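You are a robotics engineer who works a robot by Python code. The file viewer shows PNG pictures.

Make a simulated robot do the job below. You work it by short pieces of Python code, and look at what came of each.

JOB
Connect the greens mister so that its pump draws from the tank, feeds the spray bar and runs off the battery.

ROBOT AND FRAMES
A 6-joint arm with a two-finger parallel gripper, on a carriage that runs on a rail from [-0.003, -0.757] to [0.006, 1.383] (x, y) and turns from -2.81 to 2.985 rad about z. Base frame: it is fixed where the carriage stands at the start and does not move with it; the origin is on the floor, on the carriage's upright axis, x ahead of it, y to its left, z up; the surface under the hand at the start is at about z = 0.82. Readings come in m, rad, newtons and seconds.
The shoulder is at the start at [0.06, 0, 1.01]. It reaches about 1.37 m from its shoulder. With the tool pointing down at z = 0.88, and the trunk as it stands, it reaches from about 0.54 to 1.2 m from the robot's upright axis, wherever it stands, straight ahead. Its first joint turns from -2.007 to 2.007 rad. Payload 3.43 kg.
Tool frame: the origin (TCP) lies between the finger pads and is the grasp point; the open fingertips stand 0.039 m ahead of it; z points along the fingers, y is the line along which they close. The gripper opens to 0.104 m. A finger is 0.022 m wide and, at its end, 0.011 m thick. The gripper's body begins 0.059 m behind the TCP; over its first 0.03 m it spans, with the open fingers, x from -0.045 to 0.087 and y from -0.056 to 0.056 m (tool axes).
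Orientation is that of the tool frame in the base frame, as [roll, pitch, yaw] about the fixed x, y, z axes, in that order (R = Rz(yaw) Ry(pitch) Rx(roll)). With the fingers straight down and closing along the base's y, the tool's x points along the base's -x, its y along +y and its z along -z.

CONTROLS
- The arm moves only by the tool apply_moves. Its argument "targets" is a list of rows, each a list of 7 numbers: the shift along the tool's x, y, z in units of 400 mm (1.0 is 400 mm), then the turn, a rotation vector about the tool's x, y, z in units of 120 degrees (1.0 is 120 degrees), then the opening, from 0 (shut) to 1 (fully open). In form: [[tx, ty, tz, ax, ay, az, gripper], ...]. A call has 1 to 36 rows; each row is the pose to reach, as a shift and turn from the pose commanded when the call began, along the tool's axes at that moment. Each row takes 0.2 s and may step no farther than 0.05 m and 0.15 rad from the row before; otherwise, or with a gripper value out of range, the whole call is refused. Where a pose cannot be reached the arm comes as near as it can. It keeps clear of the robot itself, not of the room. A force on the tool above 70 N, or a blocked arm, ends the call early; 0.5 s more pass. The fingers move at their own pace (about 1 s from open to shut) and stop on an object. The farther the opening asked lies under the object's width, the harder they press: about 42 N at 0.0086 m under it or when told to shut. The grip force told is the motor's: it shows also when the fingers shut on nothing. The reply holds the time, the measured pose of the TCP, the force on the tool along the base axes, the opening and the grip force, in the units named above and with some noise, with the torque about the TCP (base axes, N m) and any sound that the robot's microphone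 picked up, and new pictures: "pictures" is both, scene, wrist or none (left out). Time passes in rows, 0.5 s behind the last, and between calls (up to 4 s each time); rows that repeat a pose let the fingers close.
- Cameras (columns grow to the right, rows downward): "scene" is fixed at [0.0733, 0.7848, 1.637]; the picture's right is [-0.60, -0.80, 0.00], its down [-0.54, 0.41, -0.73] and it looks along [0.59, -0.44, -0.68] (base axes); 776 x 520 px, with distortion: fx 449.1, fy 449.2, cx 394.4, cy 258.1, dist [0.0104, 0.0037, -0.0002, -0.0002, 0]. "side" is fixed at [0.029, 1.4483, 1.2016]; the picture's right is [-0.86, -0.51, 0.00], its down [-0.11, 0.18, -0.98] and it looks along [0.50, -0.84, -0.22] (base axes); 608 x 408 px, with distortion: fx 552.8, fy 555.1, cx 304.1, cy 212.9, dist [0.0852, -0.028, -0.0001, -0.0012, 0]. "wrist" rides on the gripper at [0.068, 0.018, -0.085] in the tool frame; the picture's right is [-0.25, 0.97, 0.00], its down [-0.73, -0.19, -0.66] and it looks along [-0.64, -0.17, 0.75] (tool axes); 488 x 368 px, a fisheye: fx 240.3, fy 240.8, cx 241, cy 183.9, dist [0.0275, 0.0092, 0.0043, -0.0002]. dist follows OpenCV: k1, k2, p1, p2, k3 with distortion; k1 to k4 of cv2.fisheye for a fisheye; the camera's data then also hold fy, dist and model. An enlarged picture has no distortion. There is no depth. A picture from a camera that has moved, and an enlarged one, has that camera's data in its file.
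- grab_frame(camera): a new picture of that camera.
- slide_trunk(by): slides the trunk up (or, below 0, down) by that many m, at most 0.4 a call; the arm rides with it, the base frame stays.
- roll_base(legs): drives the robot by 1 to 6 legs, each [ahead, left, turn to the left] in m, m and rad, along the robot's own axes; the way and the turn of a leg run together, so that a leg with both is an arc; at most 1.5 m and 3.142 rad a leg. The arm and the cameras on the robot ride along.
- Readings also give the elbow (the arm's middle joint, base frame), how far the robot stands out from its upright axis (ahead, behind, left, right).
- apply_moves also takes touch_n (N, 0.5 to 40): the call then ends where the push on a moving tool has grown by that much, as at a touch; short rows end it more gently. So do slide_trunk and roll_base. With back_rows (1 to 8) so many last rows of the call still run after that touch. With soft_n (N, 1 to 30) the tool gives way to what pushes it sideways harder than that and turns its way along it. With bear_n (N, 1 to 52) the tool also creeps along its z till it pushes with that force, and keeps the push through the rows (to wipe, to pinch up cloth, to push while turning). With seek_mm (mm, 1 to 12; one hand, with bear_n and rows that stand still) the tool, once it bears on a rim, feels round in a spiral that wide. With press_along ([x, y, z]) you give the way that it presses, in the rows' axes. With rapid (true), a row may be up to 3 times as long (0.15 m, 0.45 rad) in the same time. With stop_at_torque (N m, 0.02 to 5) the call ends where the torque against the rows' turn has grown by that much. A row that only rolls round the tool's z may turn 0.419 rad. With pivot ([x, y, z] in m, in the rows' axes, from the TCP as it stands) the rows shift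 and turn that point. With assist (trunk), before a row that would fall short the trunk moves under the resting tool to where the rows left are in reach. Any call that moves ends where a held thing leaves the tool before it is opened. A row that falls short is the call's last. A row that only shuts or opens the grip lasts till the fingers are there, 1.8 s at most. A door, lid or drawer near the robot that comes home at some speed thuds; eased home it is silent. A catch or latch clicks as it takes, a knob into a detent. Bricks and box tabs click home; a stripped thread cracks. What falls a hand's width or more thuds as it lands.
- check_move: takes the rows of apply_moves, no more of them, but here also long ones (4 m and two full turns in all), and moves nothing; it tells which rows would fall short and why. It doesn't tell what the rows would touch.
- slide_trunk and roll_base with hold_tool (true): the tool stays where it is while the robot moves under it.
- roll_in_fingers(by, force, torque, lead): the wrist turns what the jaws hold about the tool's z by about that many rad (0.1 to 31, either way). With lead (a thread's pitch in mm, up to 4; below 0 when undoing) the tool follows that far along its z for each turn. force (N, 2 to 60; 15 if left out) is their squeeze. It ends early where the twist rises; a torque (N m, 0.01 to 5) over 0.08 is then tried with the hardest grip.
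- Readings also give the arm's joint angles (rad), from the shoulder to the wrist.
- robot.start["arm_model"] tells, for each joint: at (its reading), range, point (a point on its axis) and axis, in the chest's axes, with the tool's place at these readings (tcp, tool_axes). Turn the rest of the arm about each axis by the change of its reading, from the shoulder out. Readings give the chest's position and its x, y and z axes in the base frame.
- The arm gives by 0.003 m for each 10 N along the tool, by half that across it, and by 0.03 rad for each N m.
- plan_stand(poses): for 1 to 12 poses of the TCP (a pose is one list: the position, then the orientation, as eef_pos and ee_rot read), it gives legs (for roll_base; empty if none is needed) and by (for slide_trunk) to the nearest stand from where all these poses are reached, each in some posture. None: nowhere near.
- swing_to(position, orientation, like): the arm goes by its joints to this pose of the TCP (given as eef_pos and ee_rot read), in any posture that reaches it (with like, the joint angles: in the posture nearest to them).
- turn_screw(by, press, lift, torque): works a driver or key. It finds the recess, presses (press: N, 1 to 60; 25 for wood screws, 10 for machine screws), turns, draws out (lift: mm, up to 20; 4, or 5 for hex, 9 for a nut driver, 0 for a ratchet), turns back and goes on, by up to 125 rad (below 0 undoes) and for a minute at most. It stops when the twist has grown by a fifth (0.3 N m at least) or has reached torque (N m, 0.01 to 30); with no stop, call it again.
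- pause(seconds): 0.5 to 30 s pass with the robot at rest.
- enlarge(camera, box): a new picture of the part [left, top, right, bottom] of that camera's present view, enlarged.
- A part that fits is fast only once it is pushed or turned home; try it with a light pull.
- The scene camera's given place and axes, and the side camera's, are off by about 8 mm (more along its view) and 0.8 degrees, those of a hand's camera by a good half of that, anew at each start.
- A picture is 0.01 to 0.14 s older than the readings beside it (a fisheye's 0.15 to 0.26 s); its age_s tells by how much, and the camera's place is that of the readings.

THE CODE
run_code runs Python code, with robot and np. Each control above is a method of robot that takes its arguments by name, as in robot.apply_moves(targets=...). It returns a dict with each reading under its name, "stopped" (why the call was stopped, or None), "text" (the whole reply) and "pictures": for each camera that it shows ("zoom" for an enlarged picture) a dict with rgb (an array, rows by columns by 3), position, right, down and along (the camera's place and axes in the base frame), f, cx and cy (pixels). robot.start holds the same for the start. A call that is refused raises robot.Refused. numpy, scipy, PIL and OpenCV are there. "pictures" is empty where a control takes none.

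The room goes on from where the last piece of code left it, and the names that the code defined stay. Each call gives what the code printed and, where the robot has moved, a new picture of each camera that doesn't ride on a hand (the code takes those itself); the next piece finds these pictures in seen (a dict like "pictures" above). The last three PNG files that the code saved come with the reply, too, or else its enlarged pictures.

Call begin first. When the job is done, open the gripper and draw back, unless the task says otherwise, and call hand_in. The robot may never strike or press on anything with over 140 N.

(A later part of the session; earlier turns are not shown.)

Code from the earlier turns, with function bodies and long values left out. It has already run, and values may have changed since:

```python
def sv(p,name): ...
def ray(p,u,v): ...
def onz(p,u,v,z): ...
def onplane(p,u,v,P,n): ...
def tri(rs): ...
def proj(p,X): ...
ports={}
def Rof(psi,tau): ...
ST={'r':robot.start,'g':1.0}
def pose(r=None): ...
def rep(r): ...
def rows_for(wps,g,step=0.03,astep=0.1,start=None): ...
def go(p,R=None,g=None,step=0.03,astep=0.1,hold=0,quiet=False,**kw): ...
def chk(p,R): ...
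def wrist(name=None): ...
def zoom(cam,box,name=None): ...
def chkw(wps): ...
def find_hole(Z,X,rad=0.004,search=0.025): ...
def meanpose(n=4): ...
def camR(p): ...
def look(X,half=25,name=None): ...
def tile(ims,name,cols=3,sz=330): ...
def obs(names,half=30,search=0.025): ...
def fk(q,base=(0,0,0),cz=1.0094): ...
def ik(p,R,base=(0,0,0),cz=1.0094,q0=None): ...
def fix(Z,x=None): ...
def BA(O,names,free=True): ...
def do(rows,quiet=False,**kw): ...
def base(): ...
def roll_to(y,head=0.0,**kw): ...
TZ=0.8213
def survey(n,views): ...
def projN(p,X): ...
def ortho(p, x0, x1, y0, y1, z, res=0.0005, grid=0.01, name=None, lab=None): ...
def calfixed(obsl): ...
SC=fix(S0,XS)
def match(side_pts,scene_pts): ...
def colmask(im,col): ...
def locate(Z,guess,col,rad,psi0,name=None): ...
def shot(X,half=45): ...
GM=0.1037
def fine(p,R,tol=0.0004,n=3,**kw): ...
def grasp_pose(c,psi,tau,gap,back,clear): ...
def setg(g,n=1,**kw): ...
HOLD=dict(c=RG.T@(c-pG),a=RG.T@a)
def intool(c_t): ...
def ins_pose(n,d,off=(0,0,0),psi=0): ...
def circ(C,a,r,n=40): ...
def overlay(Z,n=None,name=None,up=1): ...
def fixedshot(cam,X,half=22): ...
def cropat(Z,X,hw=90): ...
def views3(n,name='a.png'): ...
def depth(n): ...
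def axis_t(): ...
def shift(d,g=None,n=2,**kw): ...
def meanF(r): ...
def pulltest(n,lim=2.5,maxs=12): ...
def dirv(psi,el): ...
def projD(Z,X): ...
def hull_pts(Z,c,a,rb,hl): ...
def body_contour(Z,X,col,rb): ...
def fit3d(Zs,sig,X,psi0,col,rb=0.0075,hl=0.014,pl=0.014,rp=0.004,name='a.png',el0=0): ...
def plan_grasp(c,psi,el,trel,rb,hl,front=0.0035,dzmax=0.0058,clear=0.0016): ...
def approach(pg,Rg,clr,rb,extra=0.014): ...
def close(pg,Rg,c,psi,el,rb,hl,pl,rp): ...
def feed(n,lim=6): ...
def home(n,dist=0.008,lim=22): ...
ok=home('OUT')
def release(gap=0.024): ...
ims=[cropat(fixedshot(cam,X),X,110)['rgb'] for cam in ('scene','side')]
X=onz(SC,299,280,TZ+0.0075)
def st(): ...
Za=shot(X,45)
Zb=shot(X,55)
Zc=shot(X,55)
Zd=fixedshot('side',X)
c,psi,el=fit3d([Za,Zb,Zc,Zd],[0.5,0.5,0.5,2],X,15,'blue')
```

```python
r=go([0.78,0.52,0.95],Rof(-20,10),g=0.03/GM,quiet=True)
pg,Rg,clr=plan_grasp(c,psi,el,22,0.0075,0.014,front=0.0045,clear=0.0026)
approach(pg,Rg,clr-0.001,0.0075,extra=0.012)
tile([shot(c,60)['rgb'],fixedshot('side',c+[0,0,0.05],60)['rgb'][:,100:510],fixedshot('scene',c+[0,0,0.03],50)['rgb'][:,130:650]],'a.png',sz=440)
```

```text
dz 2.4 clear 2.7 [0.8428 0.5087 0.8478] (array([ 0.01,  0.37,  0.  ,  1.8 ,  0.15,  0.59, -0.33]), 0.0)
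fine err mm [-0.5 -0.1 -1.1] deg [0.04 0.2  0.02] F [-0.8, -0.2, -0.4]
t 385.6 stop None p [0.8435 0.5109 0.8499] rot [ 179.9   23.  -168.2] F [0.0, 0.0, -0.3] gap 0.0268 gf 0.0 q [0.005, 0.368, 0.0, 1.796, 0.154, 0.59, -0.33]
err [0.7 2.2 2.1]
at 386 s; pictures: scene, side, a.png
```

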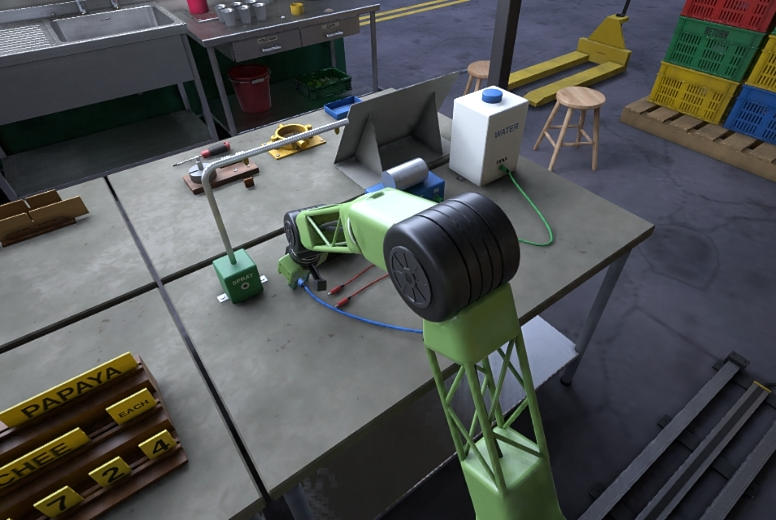

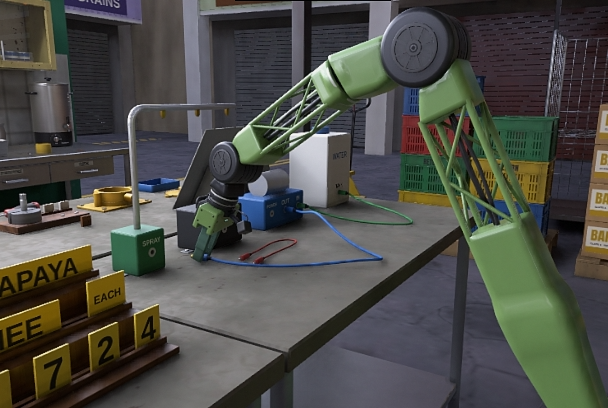

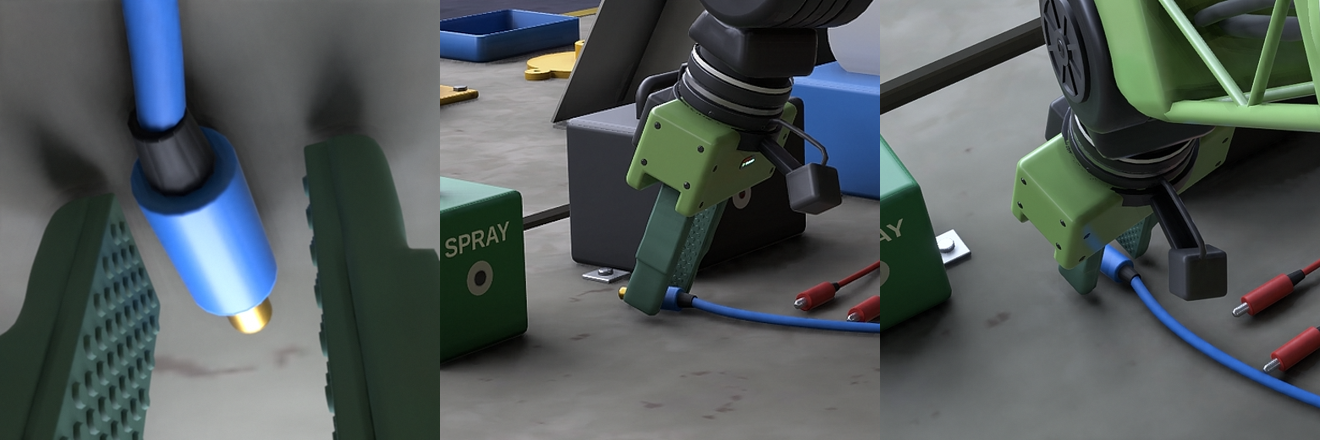

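```python
close(pg,Rg,c,psi,el,0.0075,0.014,0.014,0.004)
im0=overlay(shot(intool(HOLD['c']),50),name='b.png')
pG,RG=pose()
r=go(pG+[-0.005,0.005,0.03],RG,step=0.008,quiet=True)
p,R=ins_pose('SPRAY',0.03); r=go([p[0],0.56,p[2]],R,step=0.01,astep=0.05,quiet=True)
r=roll_to(0.56)
p,R=ins_pose('SPRAY',0.02); r=go(p,R,step=0.01,hold=1,quiet=True)
p,R=ins_pose('SPRAY',0.004); r=go(p,R,step=0.005,touch_n=4,hold=1); fine(p,R,n=2); print(depth('SPRAY'))
views3('SPRAY')
```

```text
t 387.6 stop None p [0.8429 0.5079 0.8479] rot [ 179.9   23.  -168.2] F [-0.7, 0.2, -0.1] gap 0.0209 gf 0.0 q [0.009, 0.368, 0.0, 1.799, 0.155, 0.586, -0.333]
err [ 0.1 -0.8  0.1]
t 388.8 stop None p [0.8431 0.5081 0.848 ] rot [-179.7   22.6 -168. ] F [-0.2, 0.0, -1.1] gap 0.0146 gf 41.3 q [0.005, 0.37, 0.0, 1.796, 0.141, 0.593, -0.321]
[-0.0014  0.0007  0.0194] [-0.9276 -0.0006  0.3735]
t 393.0 stop None p [0.8137 0.6175 0.8833] rot [ 179.4   21.9 -179.9] F [-0.2, -0.6, 0.5] gap 0.0146 gf 42.0 q [-0.089, 0.312, 0.0, 1.805, -0.037, 0.644, 0.106]
base [ 0.0045  0.5591 -0.003 ]
t 395.4 stop None p [0.8385 0.6289 0.8843] rot [179.6  21.8 179.7] F [-1.4, -0.3, -0.7] gap 0.0146 gf 41.6 q [-0.103, 0.347, 0.0, 1.744, -0.049, 0.67, 0.133]
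fine err mm [ 0.4  0.6 -0.5] deg [ 0.08 -0.3  -0.46] F [-0.4, -1.1, -1.1]
[-3.5  0.3 -0.3]
at 397 s; pictures: scene, side, b.png, a.png
```

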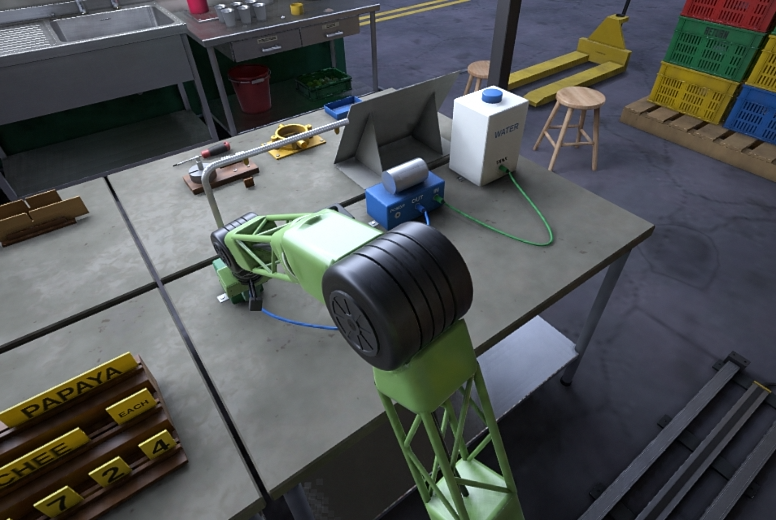

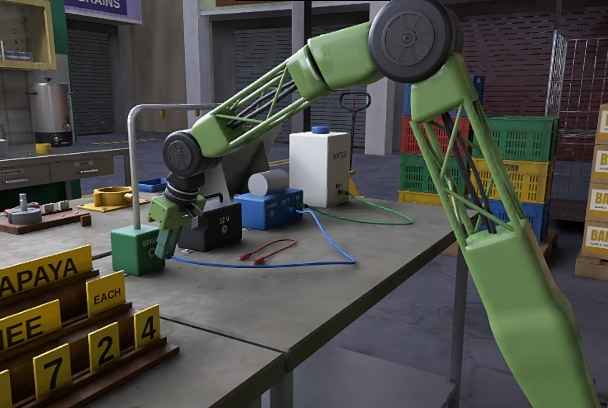

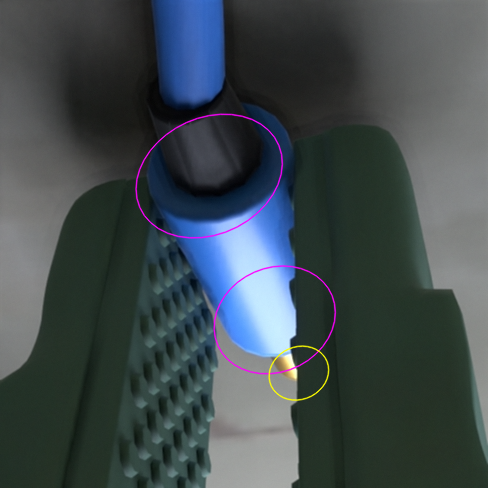

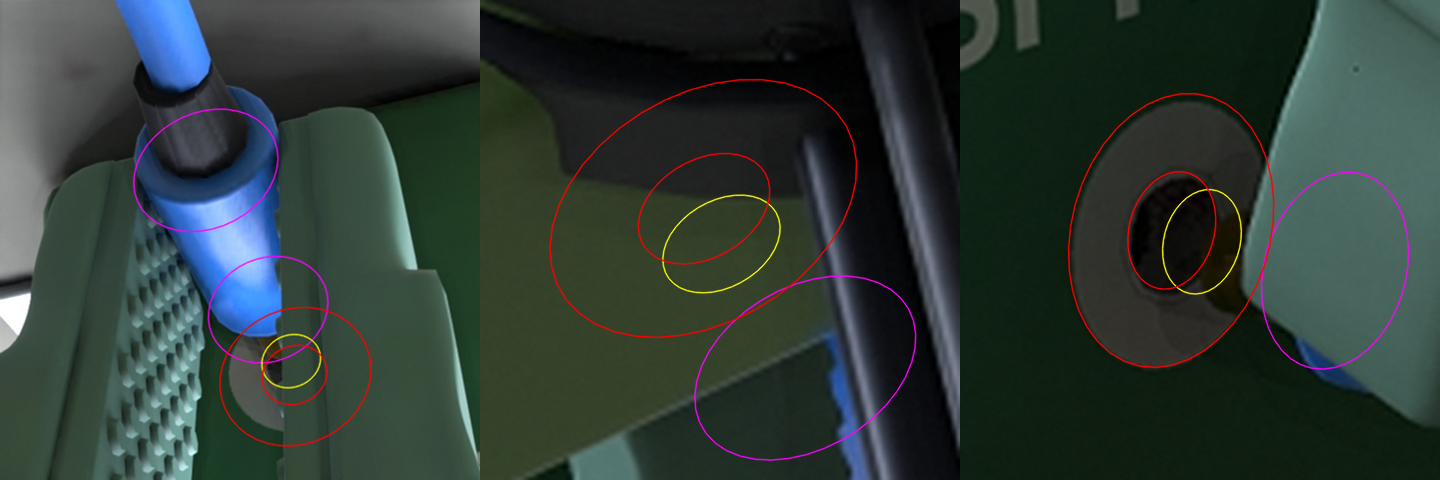

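```python
r=shift([0,-0.0003,0.0016]); print(depth('SPRAY'))
def feed(n,lim=6):
    p0,R0=pose(); d=depth(n)[0]/1000; pl=HOLD['dims'][3]
    r=go(p0+[pl-0.005-d,0,0],R0,step=0.001,touch_n=lim); print('after feed',depth(n))
    if r['stopped'] and depth(n)[0]<6:
        r=do([[0,0,0,0,0,0,0.0]]*10,bear_n=10,seek_mm=3,press_along=axis_t()); print([l for l in r['text'].split('\n') if 'first touch' in l],depth(n))
    return r
r=feed('SPRAY'); views3('SPRAY')
```

```text
[-4.4 -0.6  2.3]
t 400.3 stop stopped in row 11: the force on the tool changed by as much as was asked; the commanded pose now lies on the row's line, as far along as the tool got p [0.8487 0.63   0.8867] rot [-180.    21.8  179.7] F [1.1, -0.3, 0.2] gap 0.0146 gf 42.2 q [-0.105, 0.36, 0.0, 1.721, -0.061, 0.684, 0.147]
after feed [ 4.6 -0.1  1. ]
t 403.6 stop stopped in row 10: it sank and bears again, or is held from two sides; the commanded pose is now the measured one p [0.8568 0.6295 0.8878] rot [179.6  20.3 179.7] F [-1.6, 0.7, -0.6] gap 0.0146 gf 41.9 q [-0.101, 0.374, 0.0, 1.689, -0.042, 0.723, 0.127]
['the tool went since the first touch: [0.0051, -0.0003, 0.0007]'] [12.2 -0.4  1.2]
at 404 s; pictures: scene, side, a.png
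```

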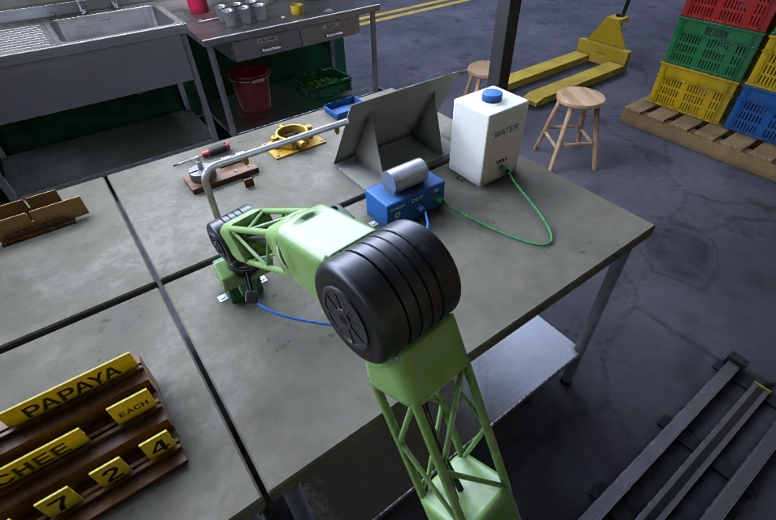

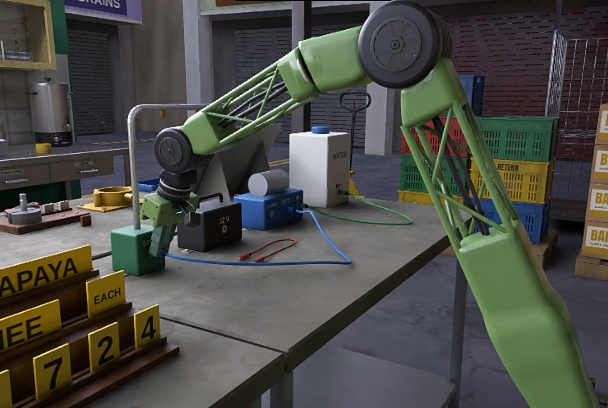

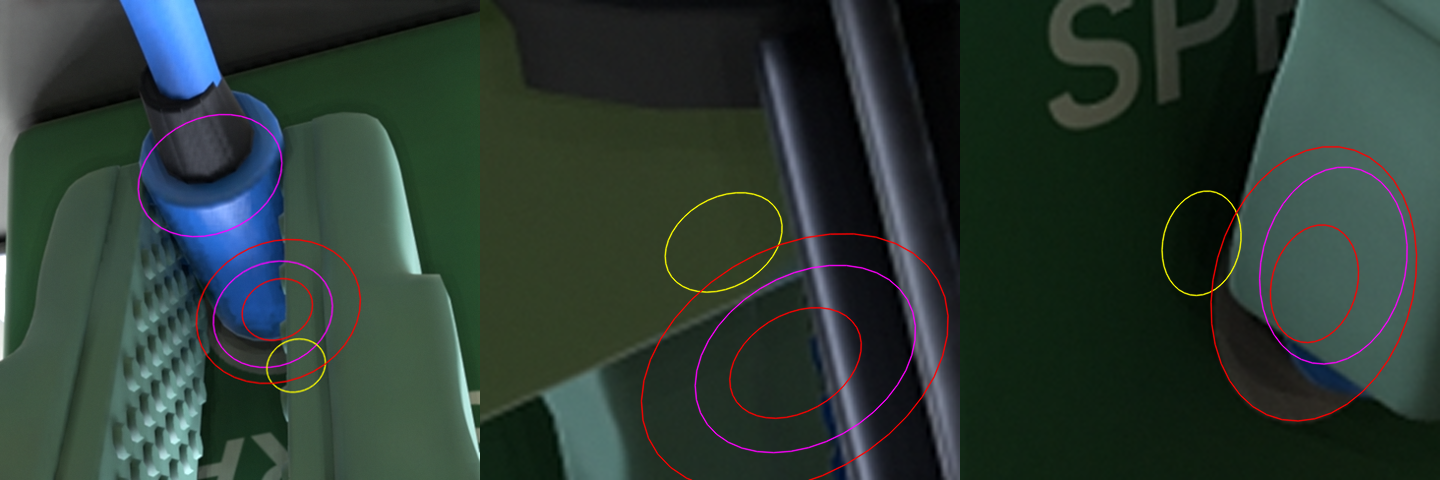

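```python
ok=home('SPRAY'); print(ok)
if ok: pulltest('SPRAY')
```

```text
['heard: snap']
t 406.5 stop None p [0.8624 0.6278 0.8866] rot [ 179.8   21.3 -179.8] F [-14.9, 3.3, -1.8] gap 0.0146 gf 42.1 q [-0.099, 0.377, 0.0, 1.688, -0.044, 0.707, 0.119]
depth [18.1 -1.9  0.6]
[-15.74   2.76  -1.23] [18.1 -1.9  0.6] []
True
  F [-10.43   3.31  -1.19] depth [18.1 -1.8  0.6]
  F [-3.56  1.95 -0.46] depth [18.1 -1.8  0.7]
  F [-0.66  0.65 -0.24] depth [18.1 -1.8  0.8]
  F [1.65 2.5  0.06] depth [18.1 -1.7  0.7]
  F [ 4.62  1.71 -0.13] depth [18.  -1.8  0.7]
at 412 s; pictures: scene, side
```

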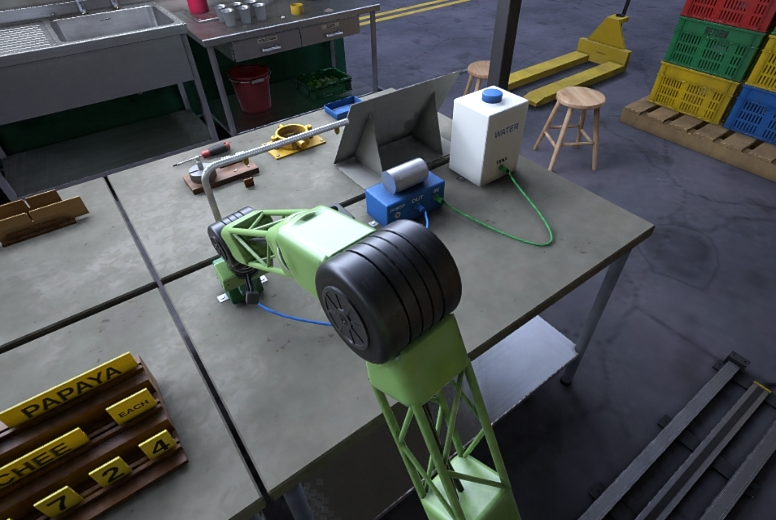

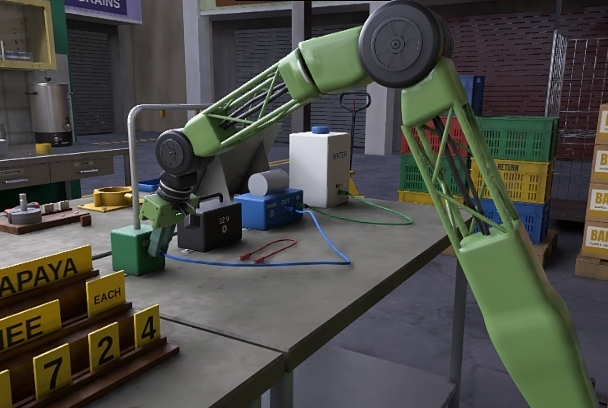

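```python
release(0.023)
r=go([0.76,0.60,0.98],Rof(0,10),g=1.0,quiet=True)
r=roll_to(0.36)
X=ports['SPRAY']-[0.014,0,0]
ims=[cropat(fixedshot(cam,X),X,130)['rgb'] for cam in ('scene','side')]
tile(ims,'b.png',cols=2,sz=440)
r=go([0.70,0.43,0.95],Rof(0,-20),hold=3,quiet=True); st()
Za=shot([0.75,0.45,TZ],80)
ortho(Za,0.68,0.82,0.38,0.56,TZ+0.007,res=0.00025,grid=0.02,name='a.png')
```

```text
t 413.4 stop None p [0.862  0.6279 0.8861] rot [ 179.7   22.2 -179.7] F [0.6, 0.1, -0.9] gap 0.0227 gf 0.0 q [-0.101, 0.374, 0.0, 1.7, -0.051, 0.682, 0.124]
t 418.9 stop None p [0.7582 0.4005 0.9788] rot [-179.9    9.7 -180. ] F [0.3, 0.3, 0.4] gap 0.1036 gf 0.2 q [-0.07, 0.243, 0.0, 1.663, -0.014, 1.066, 0.066]
base [ 0.0026  0.3592 -0.008 ]
at 422 s; pictures: scene, side, b.png, a.png
```

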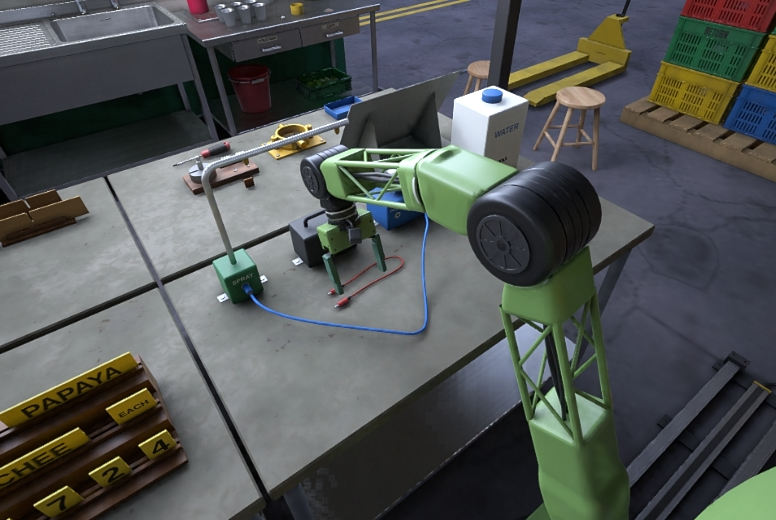

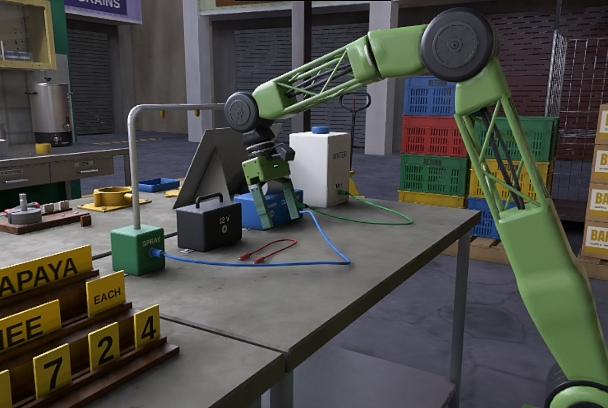

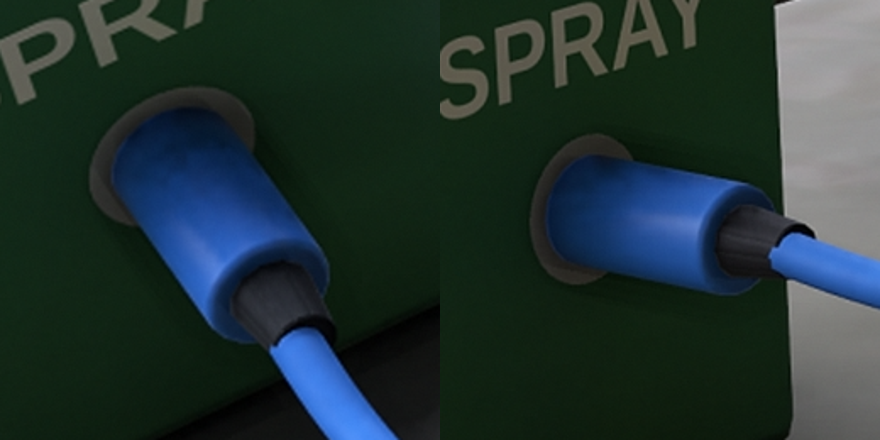

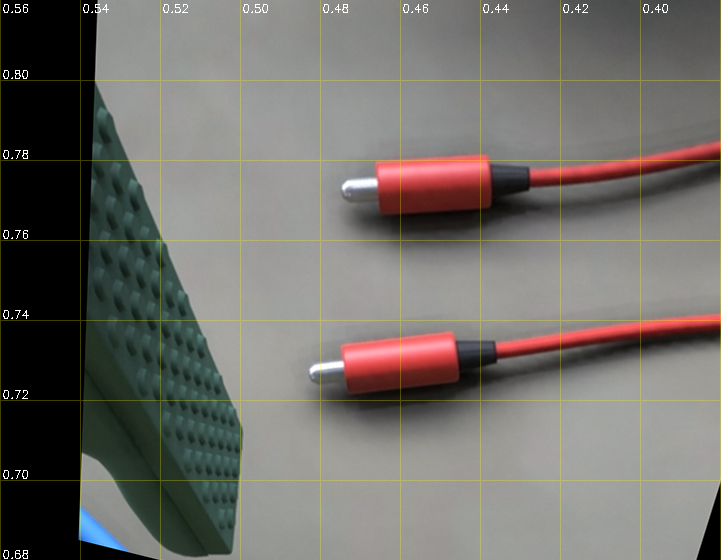

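```python
RED=dict(rb=0.006,hl=0.014,pl=0.0095,rp=0.0028)
X=np.array([0.774,0.4515,TZ+0.007]); Za=shot(X,45)
r=go([0.73,0.45,0.91],Rof(0,10),hold=3,quiet=True); st(); Zb=shot(X,50)
r=go([0.775,0.46,0.91],Rof(93,0),hold=3); st(); Zc=shot(X,50)
Zd=fixedshot('side',X)
c,psi,el=fit3d([Za,Zb,Zc,Zd],[0.5,0.5,0.5,2],X,93,'red',**RED)
```

```text
t 428.4 stop None p [0.7738 0.4608 0.9116] rot [-179.5    0.1  -87. ] F [0.3, 0.0, 0.7] gap 0.1036 gf 0.0 q [-0.148, 0.347, 0.0, 1.648, 0.0, 1.14, -1.482]
c [0.7744 0.4517 0.8271] h 5.8 psi 94.1 el 0.2 offs [[-0.04, -0.01, 0.17], [-0.09, -0.26, 0.2], [-0.38, 0.22, 0.14], [2.25, -0.46, 0.08]]
at 429 s; pictures: scene, side, a.png
```

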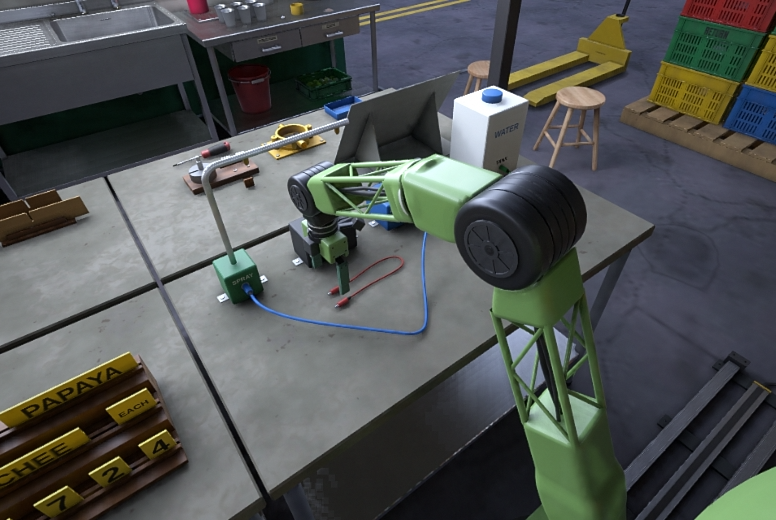

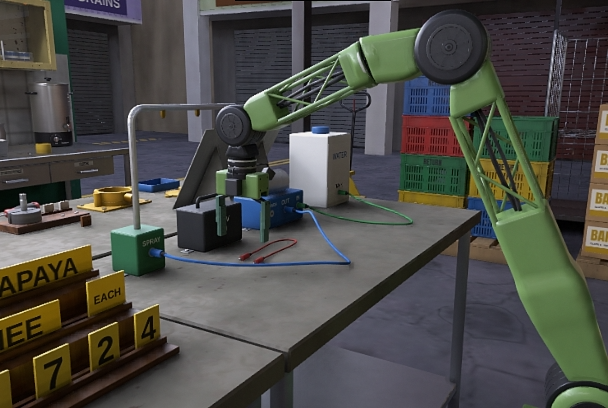

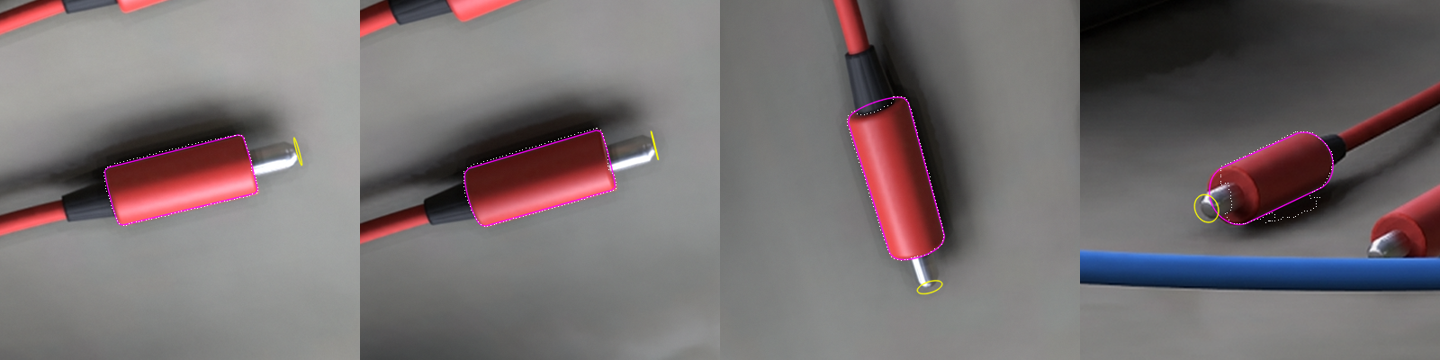

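```python
pg,Rg,clr=plan_grasp(c,psi,el,21,0.006,0.014,front=0.005,clear=0.0008)
approach(pg,Rg,clr,0.006,extra=0.012)
ims=[shot(c,50)['rgb'],cropat(fixedshot('side',c),c,150)['rgb']]
close(pg,Rg,c,psi,el,0.006,0.014,0.0095,0.0028)
ims+=[overlay(shot(intool(HOLD['c']),50)),overlay(cropat(fixedshot('side',c),c,150),up=2)]
tile(ims,'a.png',cols=2,sz=480)
```

```text
dz 0.9 clear 0.8 [0.775  0.4429 0.8453] (array([-0.03,  0.4 ,  0.  ,  1.75,  0.43,  1.06, -1.85]), 0.0)
fine err mm [-1.1  1.6 -0. ] deg [-0.1   0.02 -0.39] F [0.8, 0.2, 0.5]
t 434.0 stop None p [0.7764 0.4413 0.8498] rot [179.9  21.  -85.8] F [-0.1, 0.6, -0.7] gap 0.0235 gf 0.0 q [-0.014, 0.394, 0.0, 1.747, 0.422, 1.068, -1.855]
err [ 1.4 -1.6  4.5]
t 436.2 stop None p [0.775  0.4436 0.8461] rot [-179.7   21.4  -85.7] F [-0.5, 0.1, 0.6] gap 0.0177 gf 0.1 q [-0.014, 0.394, 0.0, 1.758, 0.435, 1.056, -1.866]
err [-0.   0.7  0.8]
t 437.4 stop None p [0.7731 0.443  0.8457] rot [-179.8   21.4  -85.7] F [-0.6, -0.5, 0.8] gap 0.0121 gf 41.5 q [-0.014, 0.394, 0.0, 1.758, 0.435, 1.054, -1.868]
[-0.0012 -0.0018  0.0204] [-0.9324 -0.0026  0.3614]
at 437 s; pictures: scene, side, a.png
```

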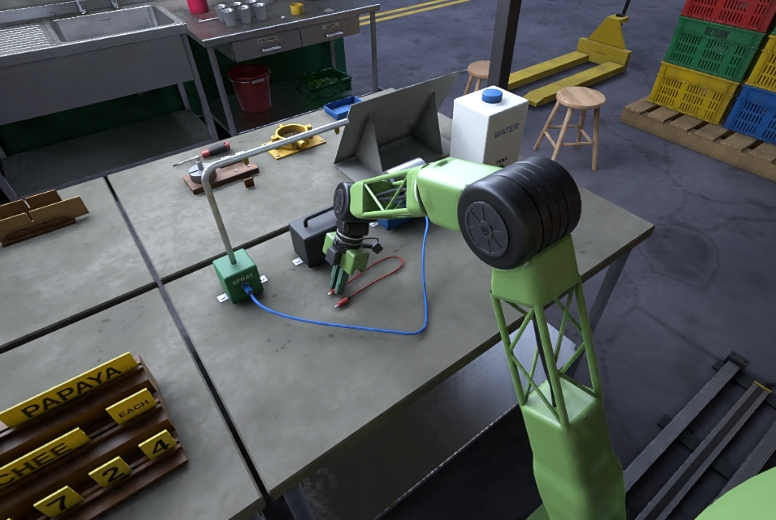

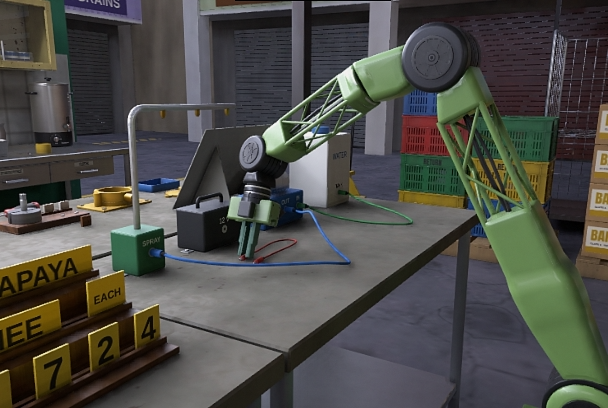

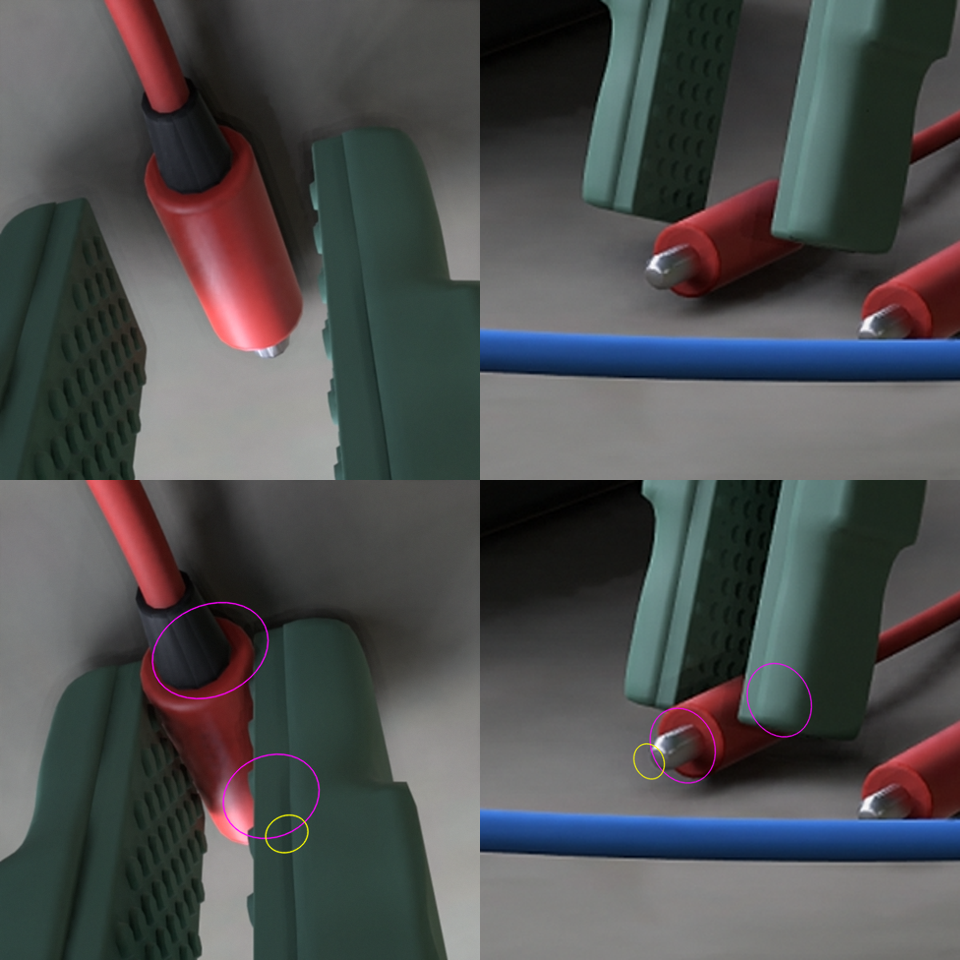

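```python
pG,RG=pose()
r=go(pG+[0,0,0.04],RG,step=0.008,quiet=True)
r=go([0.80,0.40,0.905],Rof(40,21),step=0.01,astep=0.06,quiet=True)
r=go([0.81,0.30,0.90],Rof(0,21),step=0.01,astep=0.06,quiet=True)
r=roll_to(0.24)
```

```text
t 447.1 stop None p [0.8113 0.1965 0.8993] rot [ 179.5   20.7 -179. ] F [0.2, -0.5, -0.4] gap 0.0121 gf 41.6 q [0.082, 0.304, 0.0, 1.775, 0.065, 0.702, -0.138]
base [0.0029 0.2425 0.001 ]
at 447 s; pictures: scene, side
```

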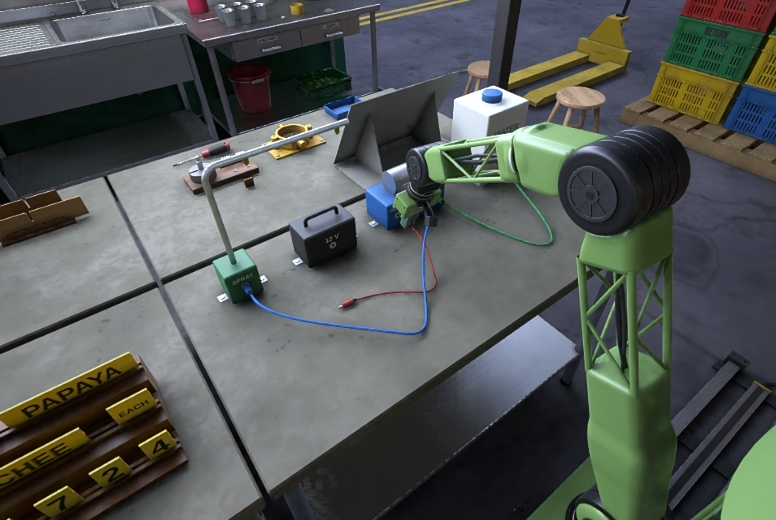

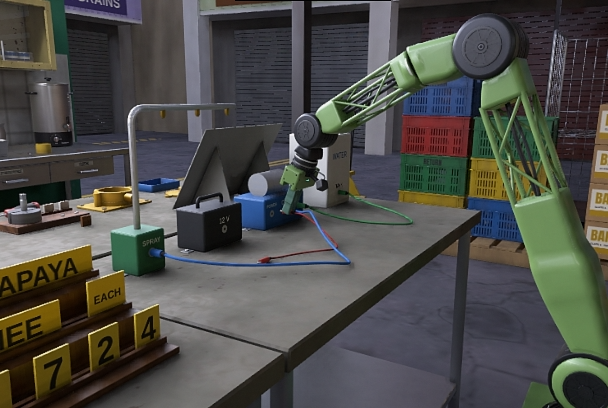

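```python
p,R=ins_pose('POWER',0.02); r=go(p,R,step=0.008,hold=1,quiet=True)
p,R=ins_pose('POWER',0.004); r=go(p,R,step=0.005,touch_n=4,hold=1); fine(p,R,n=2); print(depth('POWER'))
views3('POWER')
```

```text
t 449.5 stop None p [0.8424 0.1817 0.8881] rot [-179.9   21.5 -180. ] F [0.2, -0.5, -0.4] gap 0.0121 gf 42.0 q [0.096, 0.353, 0.0, 1.728, 0.051, 0.688, -0.126]
fine err mm [-2.7  0.7 -1.6] deg [-0.03 -0.3  -0.45] F [-0.6, 0.5, 0.0]
[-6.6  0.4 -1.4]
at 451 s; pictures: scene, side, a.png
```

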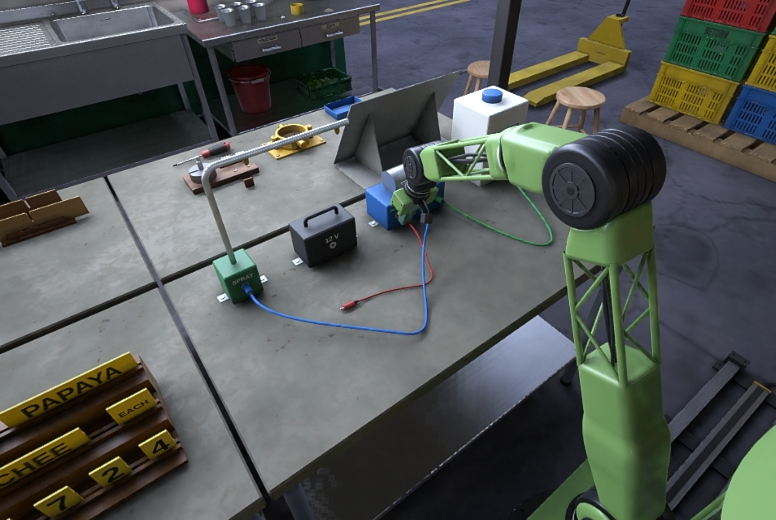

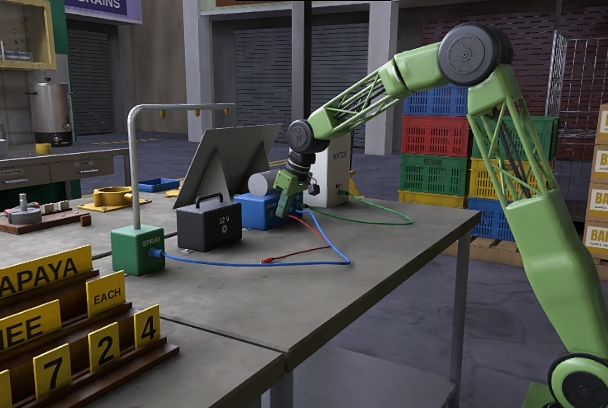

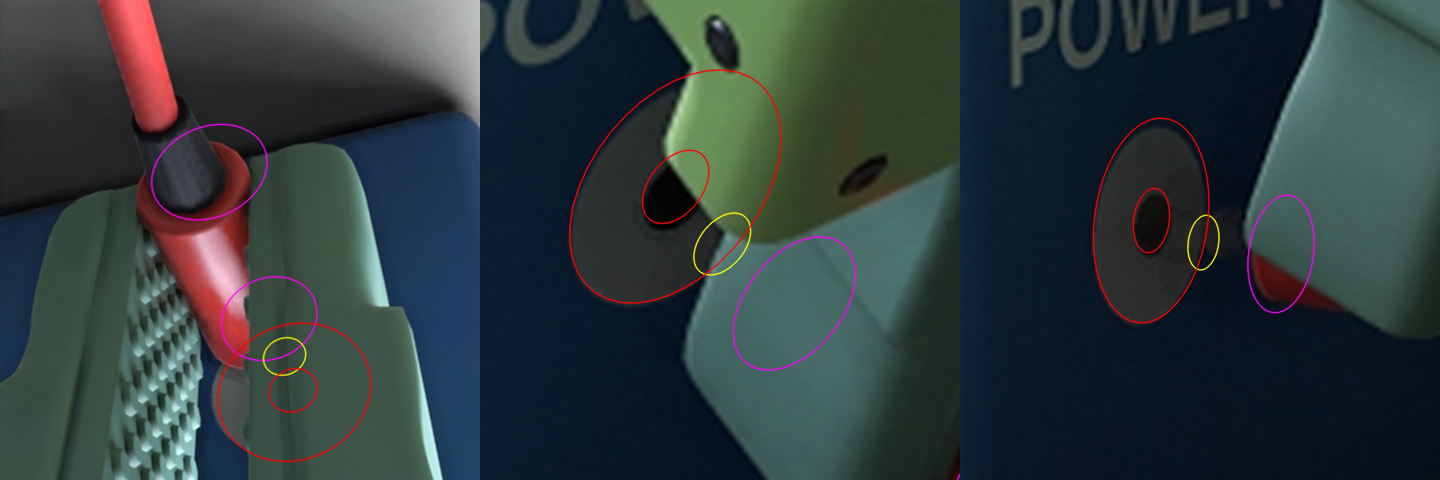

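```python
def feed(n,lim=5,to=None):
    p0,R0=pose(); d=depth(n)[0]/1000; pl=HOLD['dims'][3]; to=pl-0.004 if to is None else to
    r=go(p0+[to-d,0,0],R0,step=0.001,touch_n=lim); print('after feed',depth(n))
    if r['stopped'] and depth(n)[0]<4.5:
        r=do([[0,0,0,0,0,0,0.0]]*10,bear_n=8,seek_mm=3,press_along=axis_t()); print([l for l in r['text'].split('\n') if 'first touch' in l],depth(n))
    return r
r=feed('POWER'); views3('POWER')
```

```text
t 453.5 stop stopped in row 10: the force on the tool changed by as much as was asked; the commanded pose now lies on the row's line, as far along as the tool got p [0.8485 0.1795 0.8846] rot [180.   21.4 179.6] F [0.1, 0.2, 1.0] gap 0.0121 gf 42.1 q [0.096, 0.363, 0.0, 1.719, 0.051, 0.688, -0.119]
after feed [ 0.9 -0.5 -1.5]
t 463.1 stop stopped in row 10: it sank and bears again, or is held from two sides; the commanded pose is now the measured one p [0.8561 0.1799 0.883 ] rot [178.4  20.9 179. ] F [-1.4, 1.1, 0.7] gap 0.0121 gf 42.4 q [0.101, 0.375, 0.0, 1.698, 0.086, 0.71, -0.138]
['the tool went since the first touch: [0.0035, -0.0003, -0.0014]'] [ 8.4  0.4 -3.4]
at 463 s; pictures: scene, side, a.png
```

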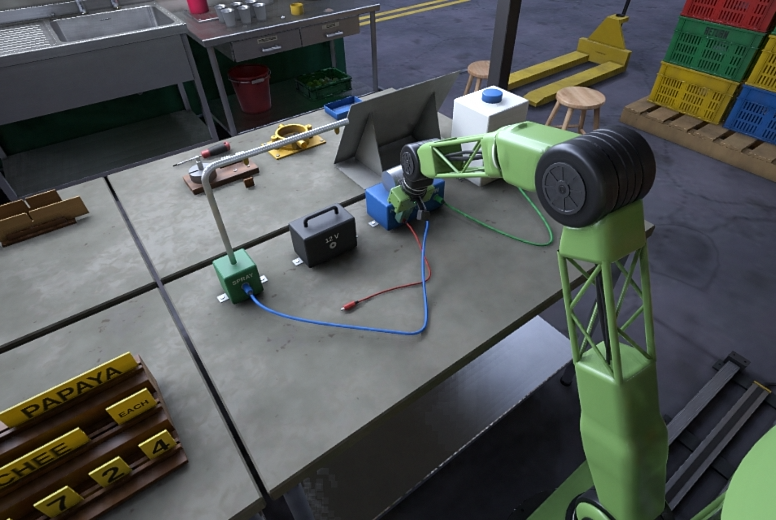

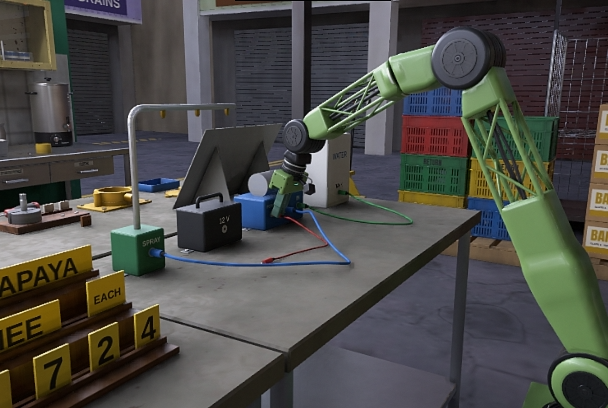

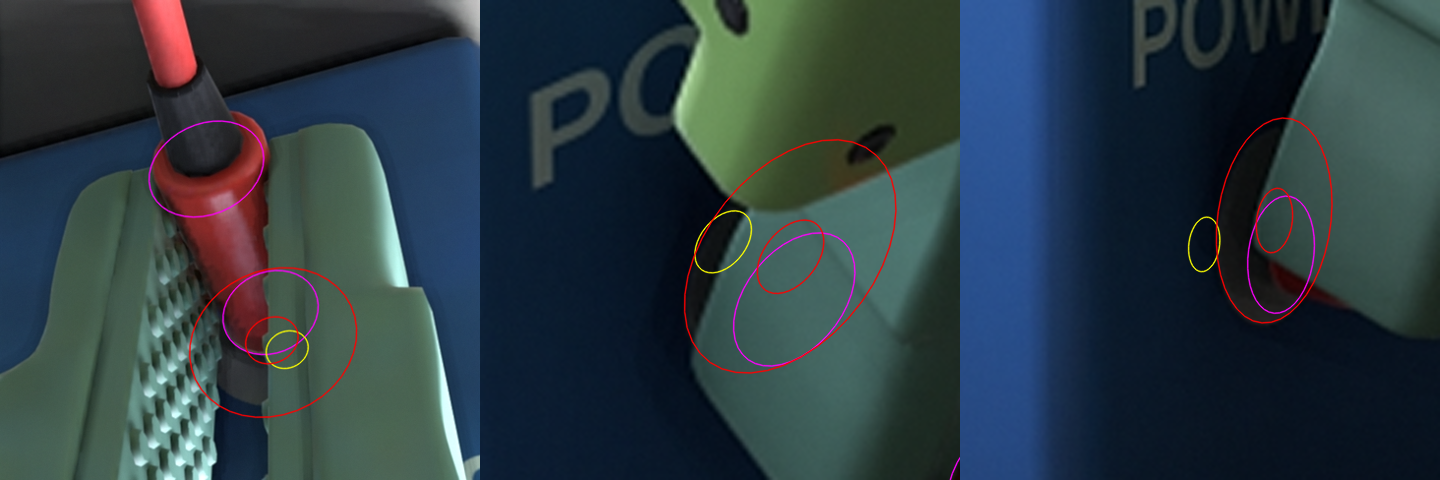

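```python
p0,R0=pose()
r=go(p0+[0.007,0,0.0008],R0,step=0.0006,touch_n=18); print(depth('POWER'))
r=robot.pause(seconds=0.5); ST['r']=r; print(meanF(r),r['torque'],depth('POWER'))
views3('POWER')
```

```text
['heard: snap']
t 465.8 stop None p [0.8598 0.1788 0.8839] rot [178.3  20.1 178.9] F [-15.5, 3.9, -0.4] gap 0.0121 gf 41.6 q [0.101, 0.384, 0.0, 1.682, 0.084, 0.731, -0.136]
[11.8 -0.7 -2.9]
[-14.65   3.03  -0.71] [0.07, 0.32, 0.1] [11.8 -0.7 -2.9]
at 466 s; pictures: scene, side, a.png
```

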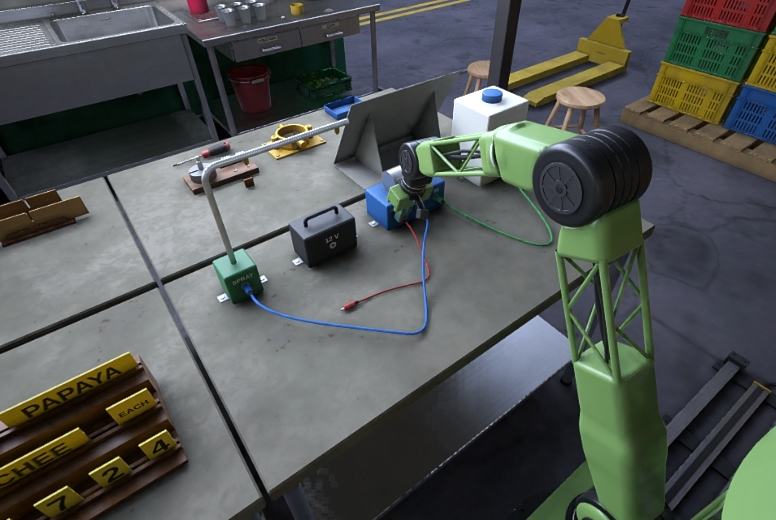

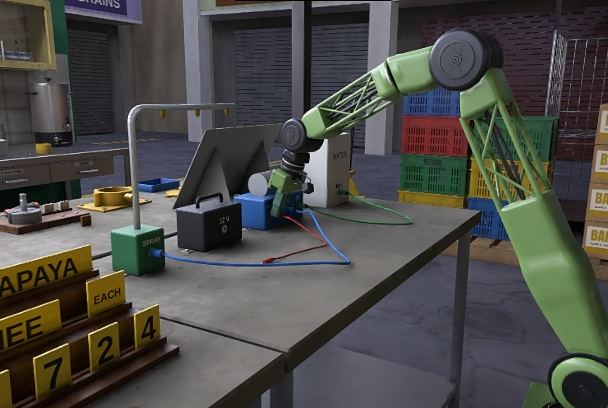

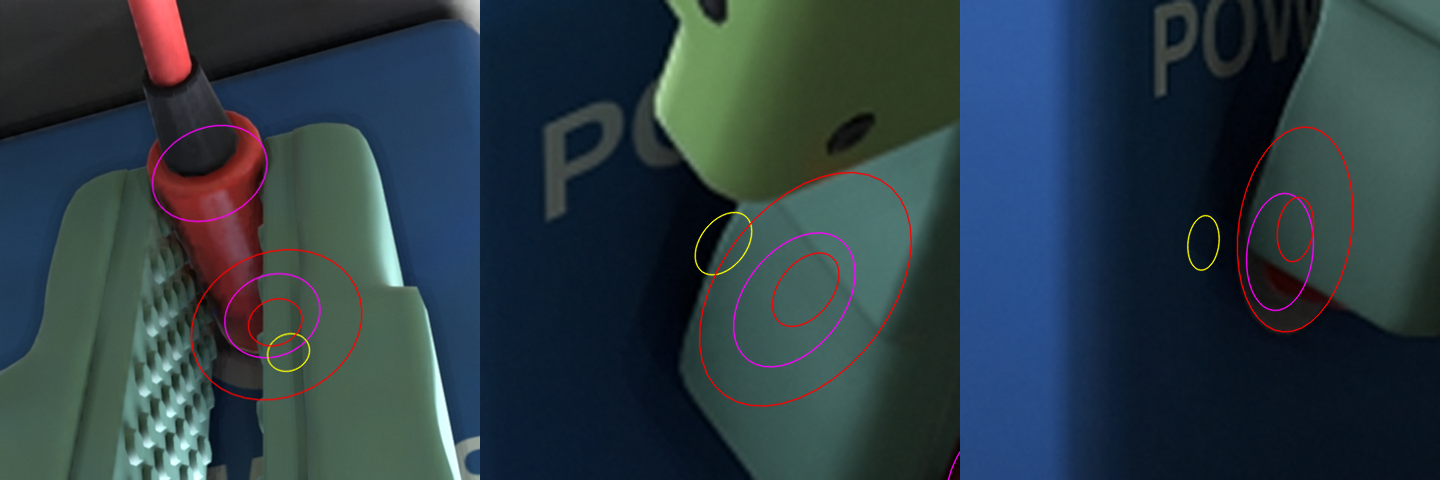

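```python
pulltest('POWER',lim=1.8)
release(0.020)
r=go([0.76,0.27,0.98],Rof(0,10),g=1.0,quiet=True)
X=onz(SC,349,305,TZ+0.006); print(X)
r=roll_to(0.36)
Xp=ports['POWER']-[0.014,0,0]
ims=[cropat(fixedshot(cam,Xp),Xp,110)['rgb'] for cam in ('scene','side')]
tile(ims,'b.png',cols=2,sz=440)
r=go([X[0]-0.04,X[1]-0.01,0.94],Rof(0,-20),hold=3,quiet=True); st(); Za=shot(X,45)
r=go([X[0]-0.045,X[1],0.91],Rof(0,10),hold=3,quiet=True); st(); Zb=shot(X,50)
r=go([X[0],X[1]+0.01,0.91],Rof(80,0),hold=3); st(); Zc=shot(X,50)
Zd=fixedshot('side',X)
c,psi,el=fit3d([Za,Zb,Zc],[0.5,0.5,0.5],X,80,'red',**RED); sv(Zd,'c.png')
```

```text
F [-9.83  3.5  -0.01] depth [11.8 -0.7 -2.8]
  F [-4.62  4.24 -0.12] depth [11.8 -0.7 -2.7]
  F [-2.56  2.58 -1.72] depth [11.8 -0.8 -2.8]
  F [-0.8   4.56 -1.22] depth [11.8 -0.8 -2.7]
  F [3.28 3.11 1.22] depth [11.8 -0.7 -2.6]
t 473.2 stop None p [0.8578 0.1784 0.8833] rot [178.4  20.9 178.8] F [-0.4, -1.4, 0.2] gap 0.0201 gf 0.0 q [0.103, 0.379, 0.0, 1.691, 0.084, 0.712, -0.138]
[0.7125 0.4513 0.8273]
t 478.4 stop None p [0.7609 0.391  0.9828] rot [179.7  10.  179.8] F [0.0, 0.3, 0.0] gap 0.1034 gf 0.1 q [-0.033, 0.244, 0.0, 1.656, -0.003, 1.068, 0.042]
base [-0.0021  0.3678  0.002 ]
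t 486.6 stop None p [0.7139 0.461  0.9113] rot [-179.9    0.3 -100.2] F [0.3, -0.6, 0.2] gap 0.1034 gf 0.0 q [-0.138, 0.267, 0.0, 1.775, 0.007, 1.096, -1.257]
c [0.7103 0.453  0.8284] h 7.1 psi 86.1 el -0.6 offs [[0.28, 0.23, 0.13], [-0.47, -0.21, 0.08], [0.01, 0.15, 0.11]]
at 487 s; pictures: scene, side, b.png, a.png, c.png
```

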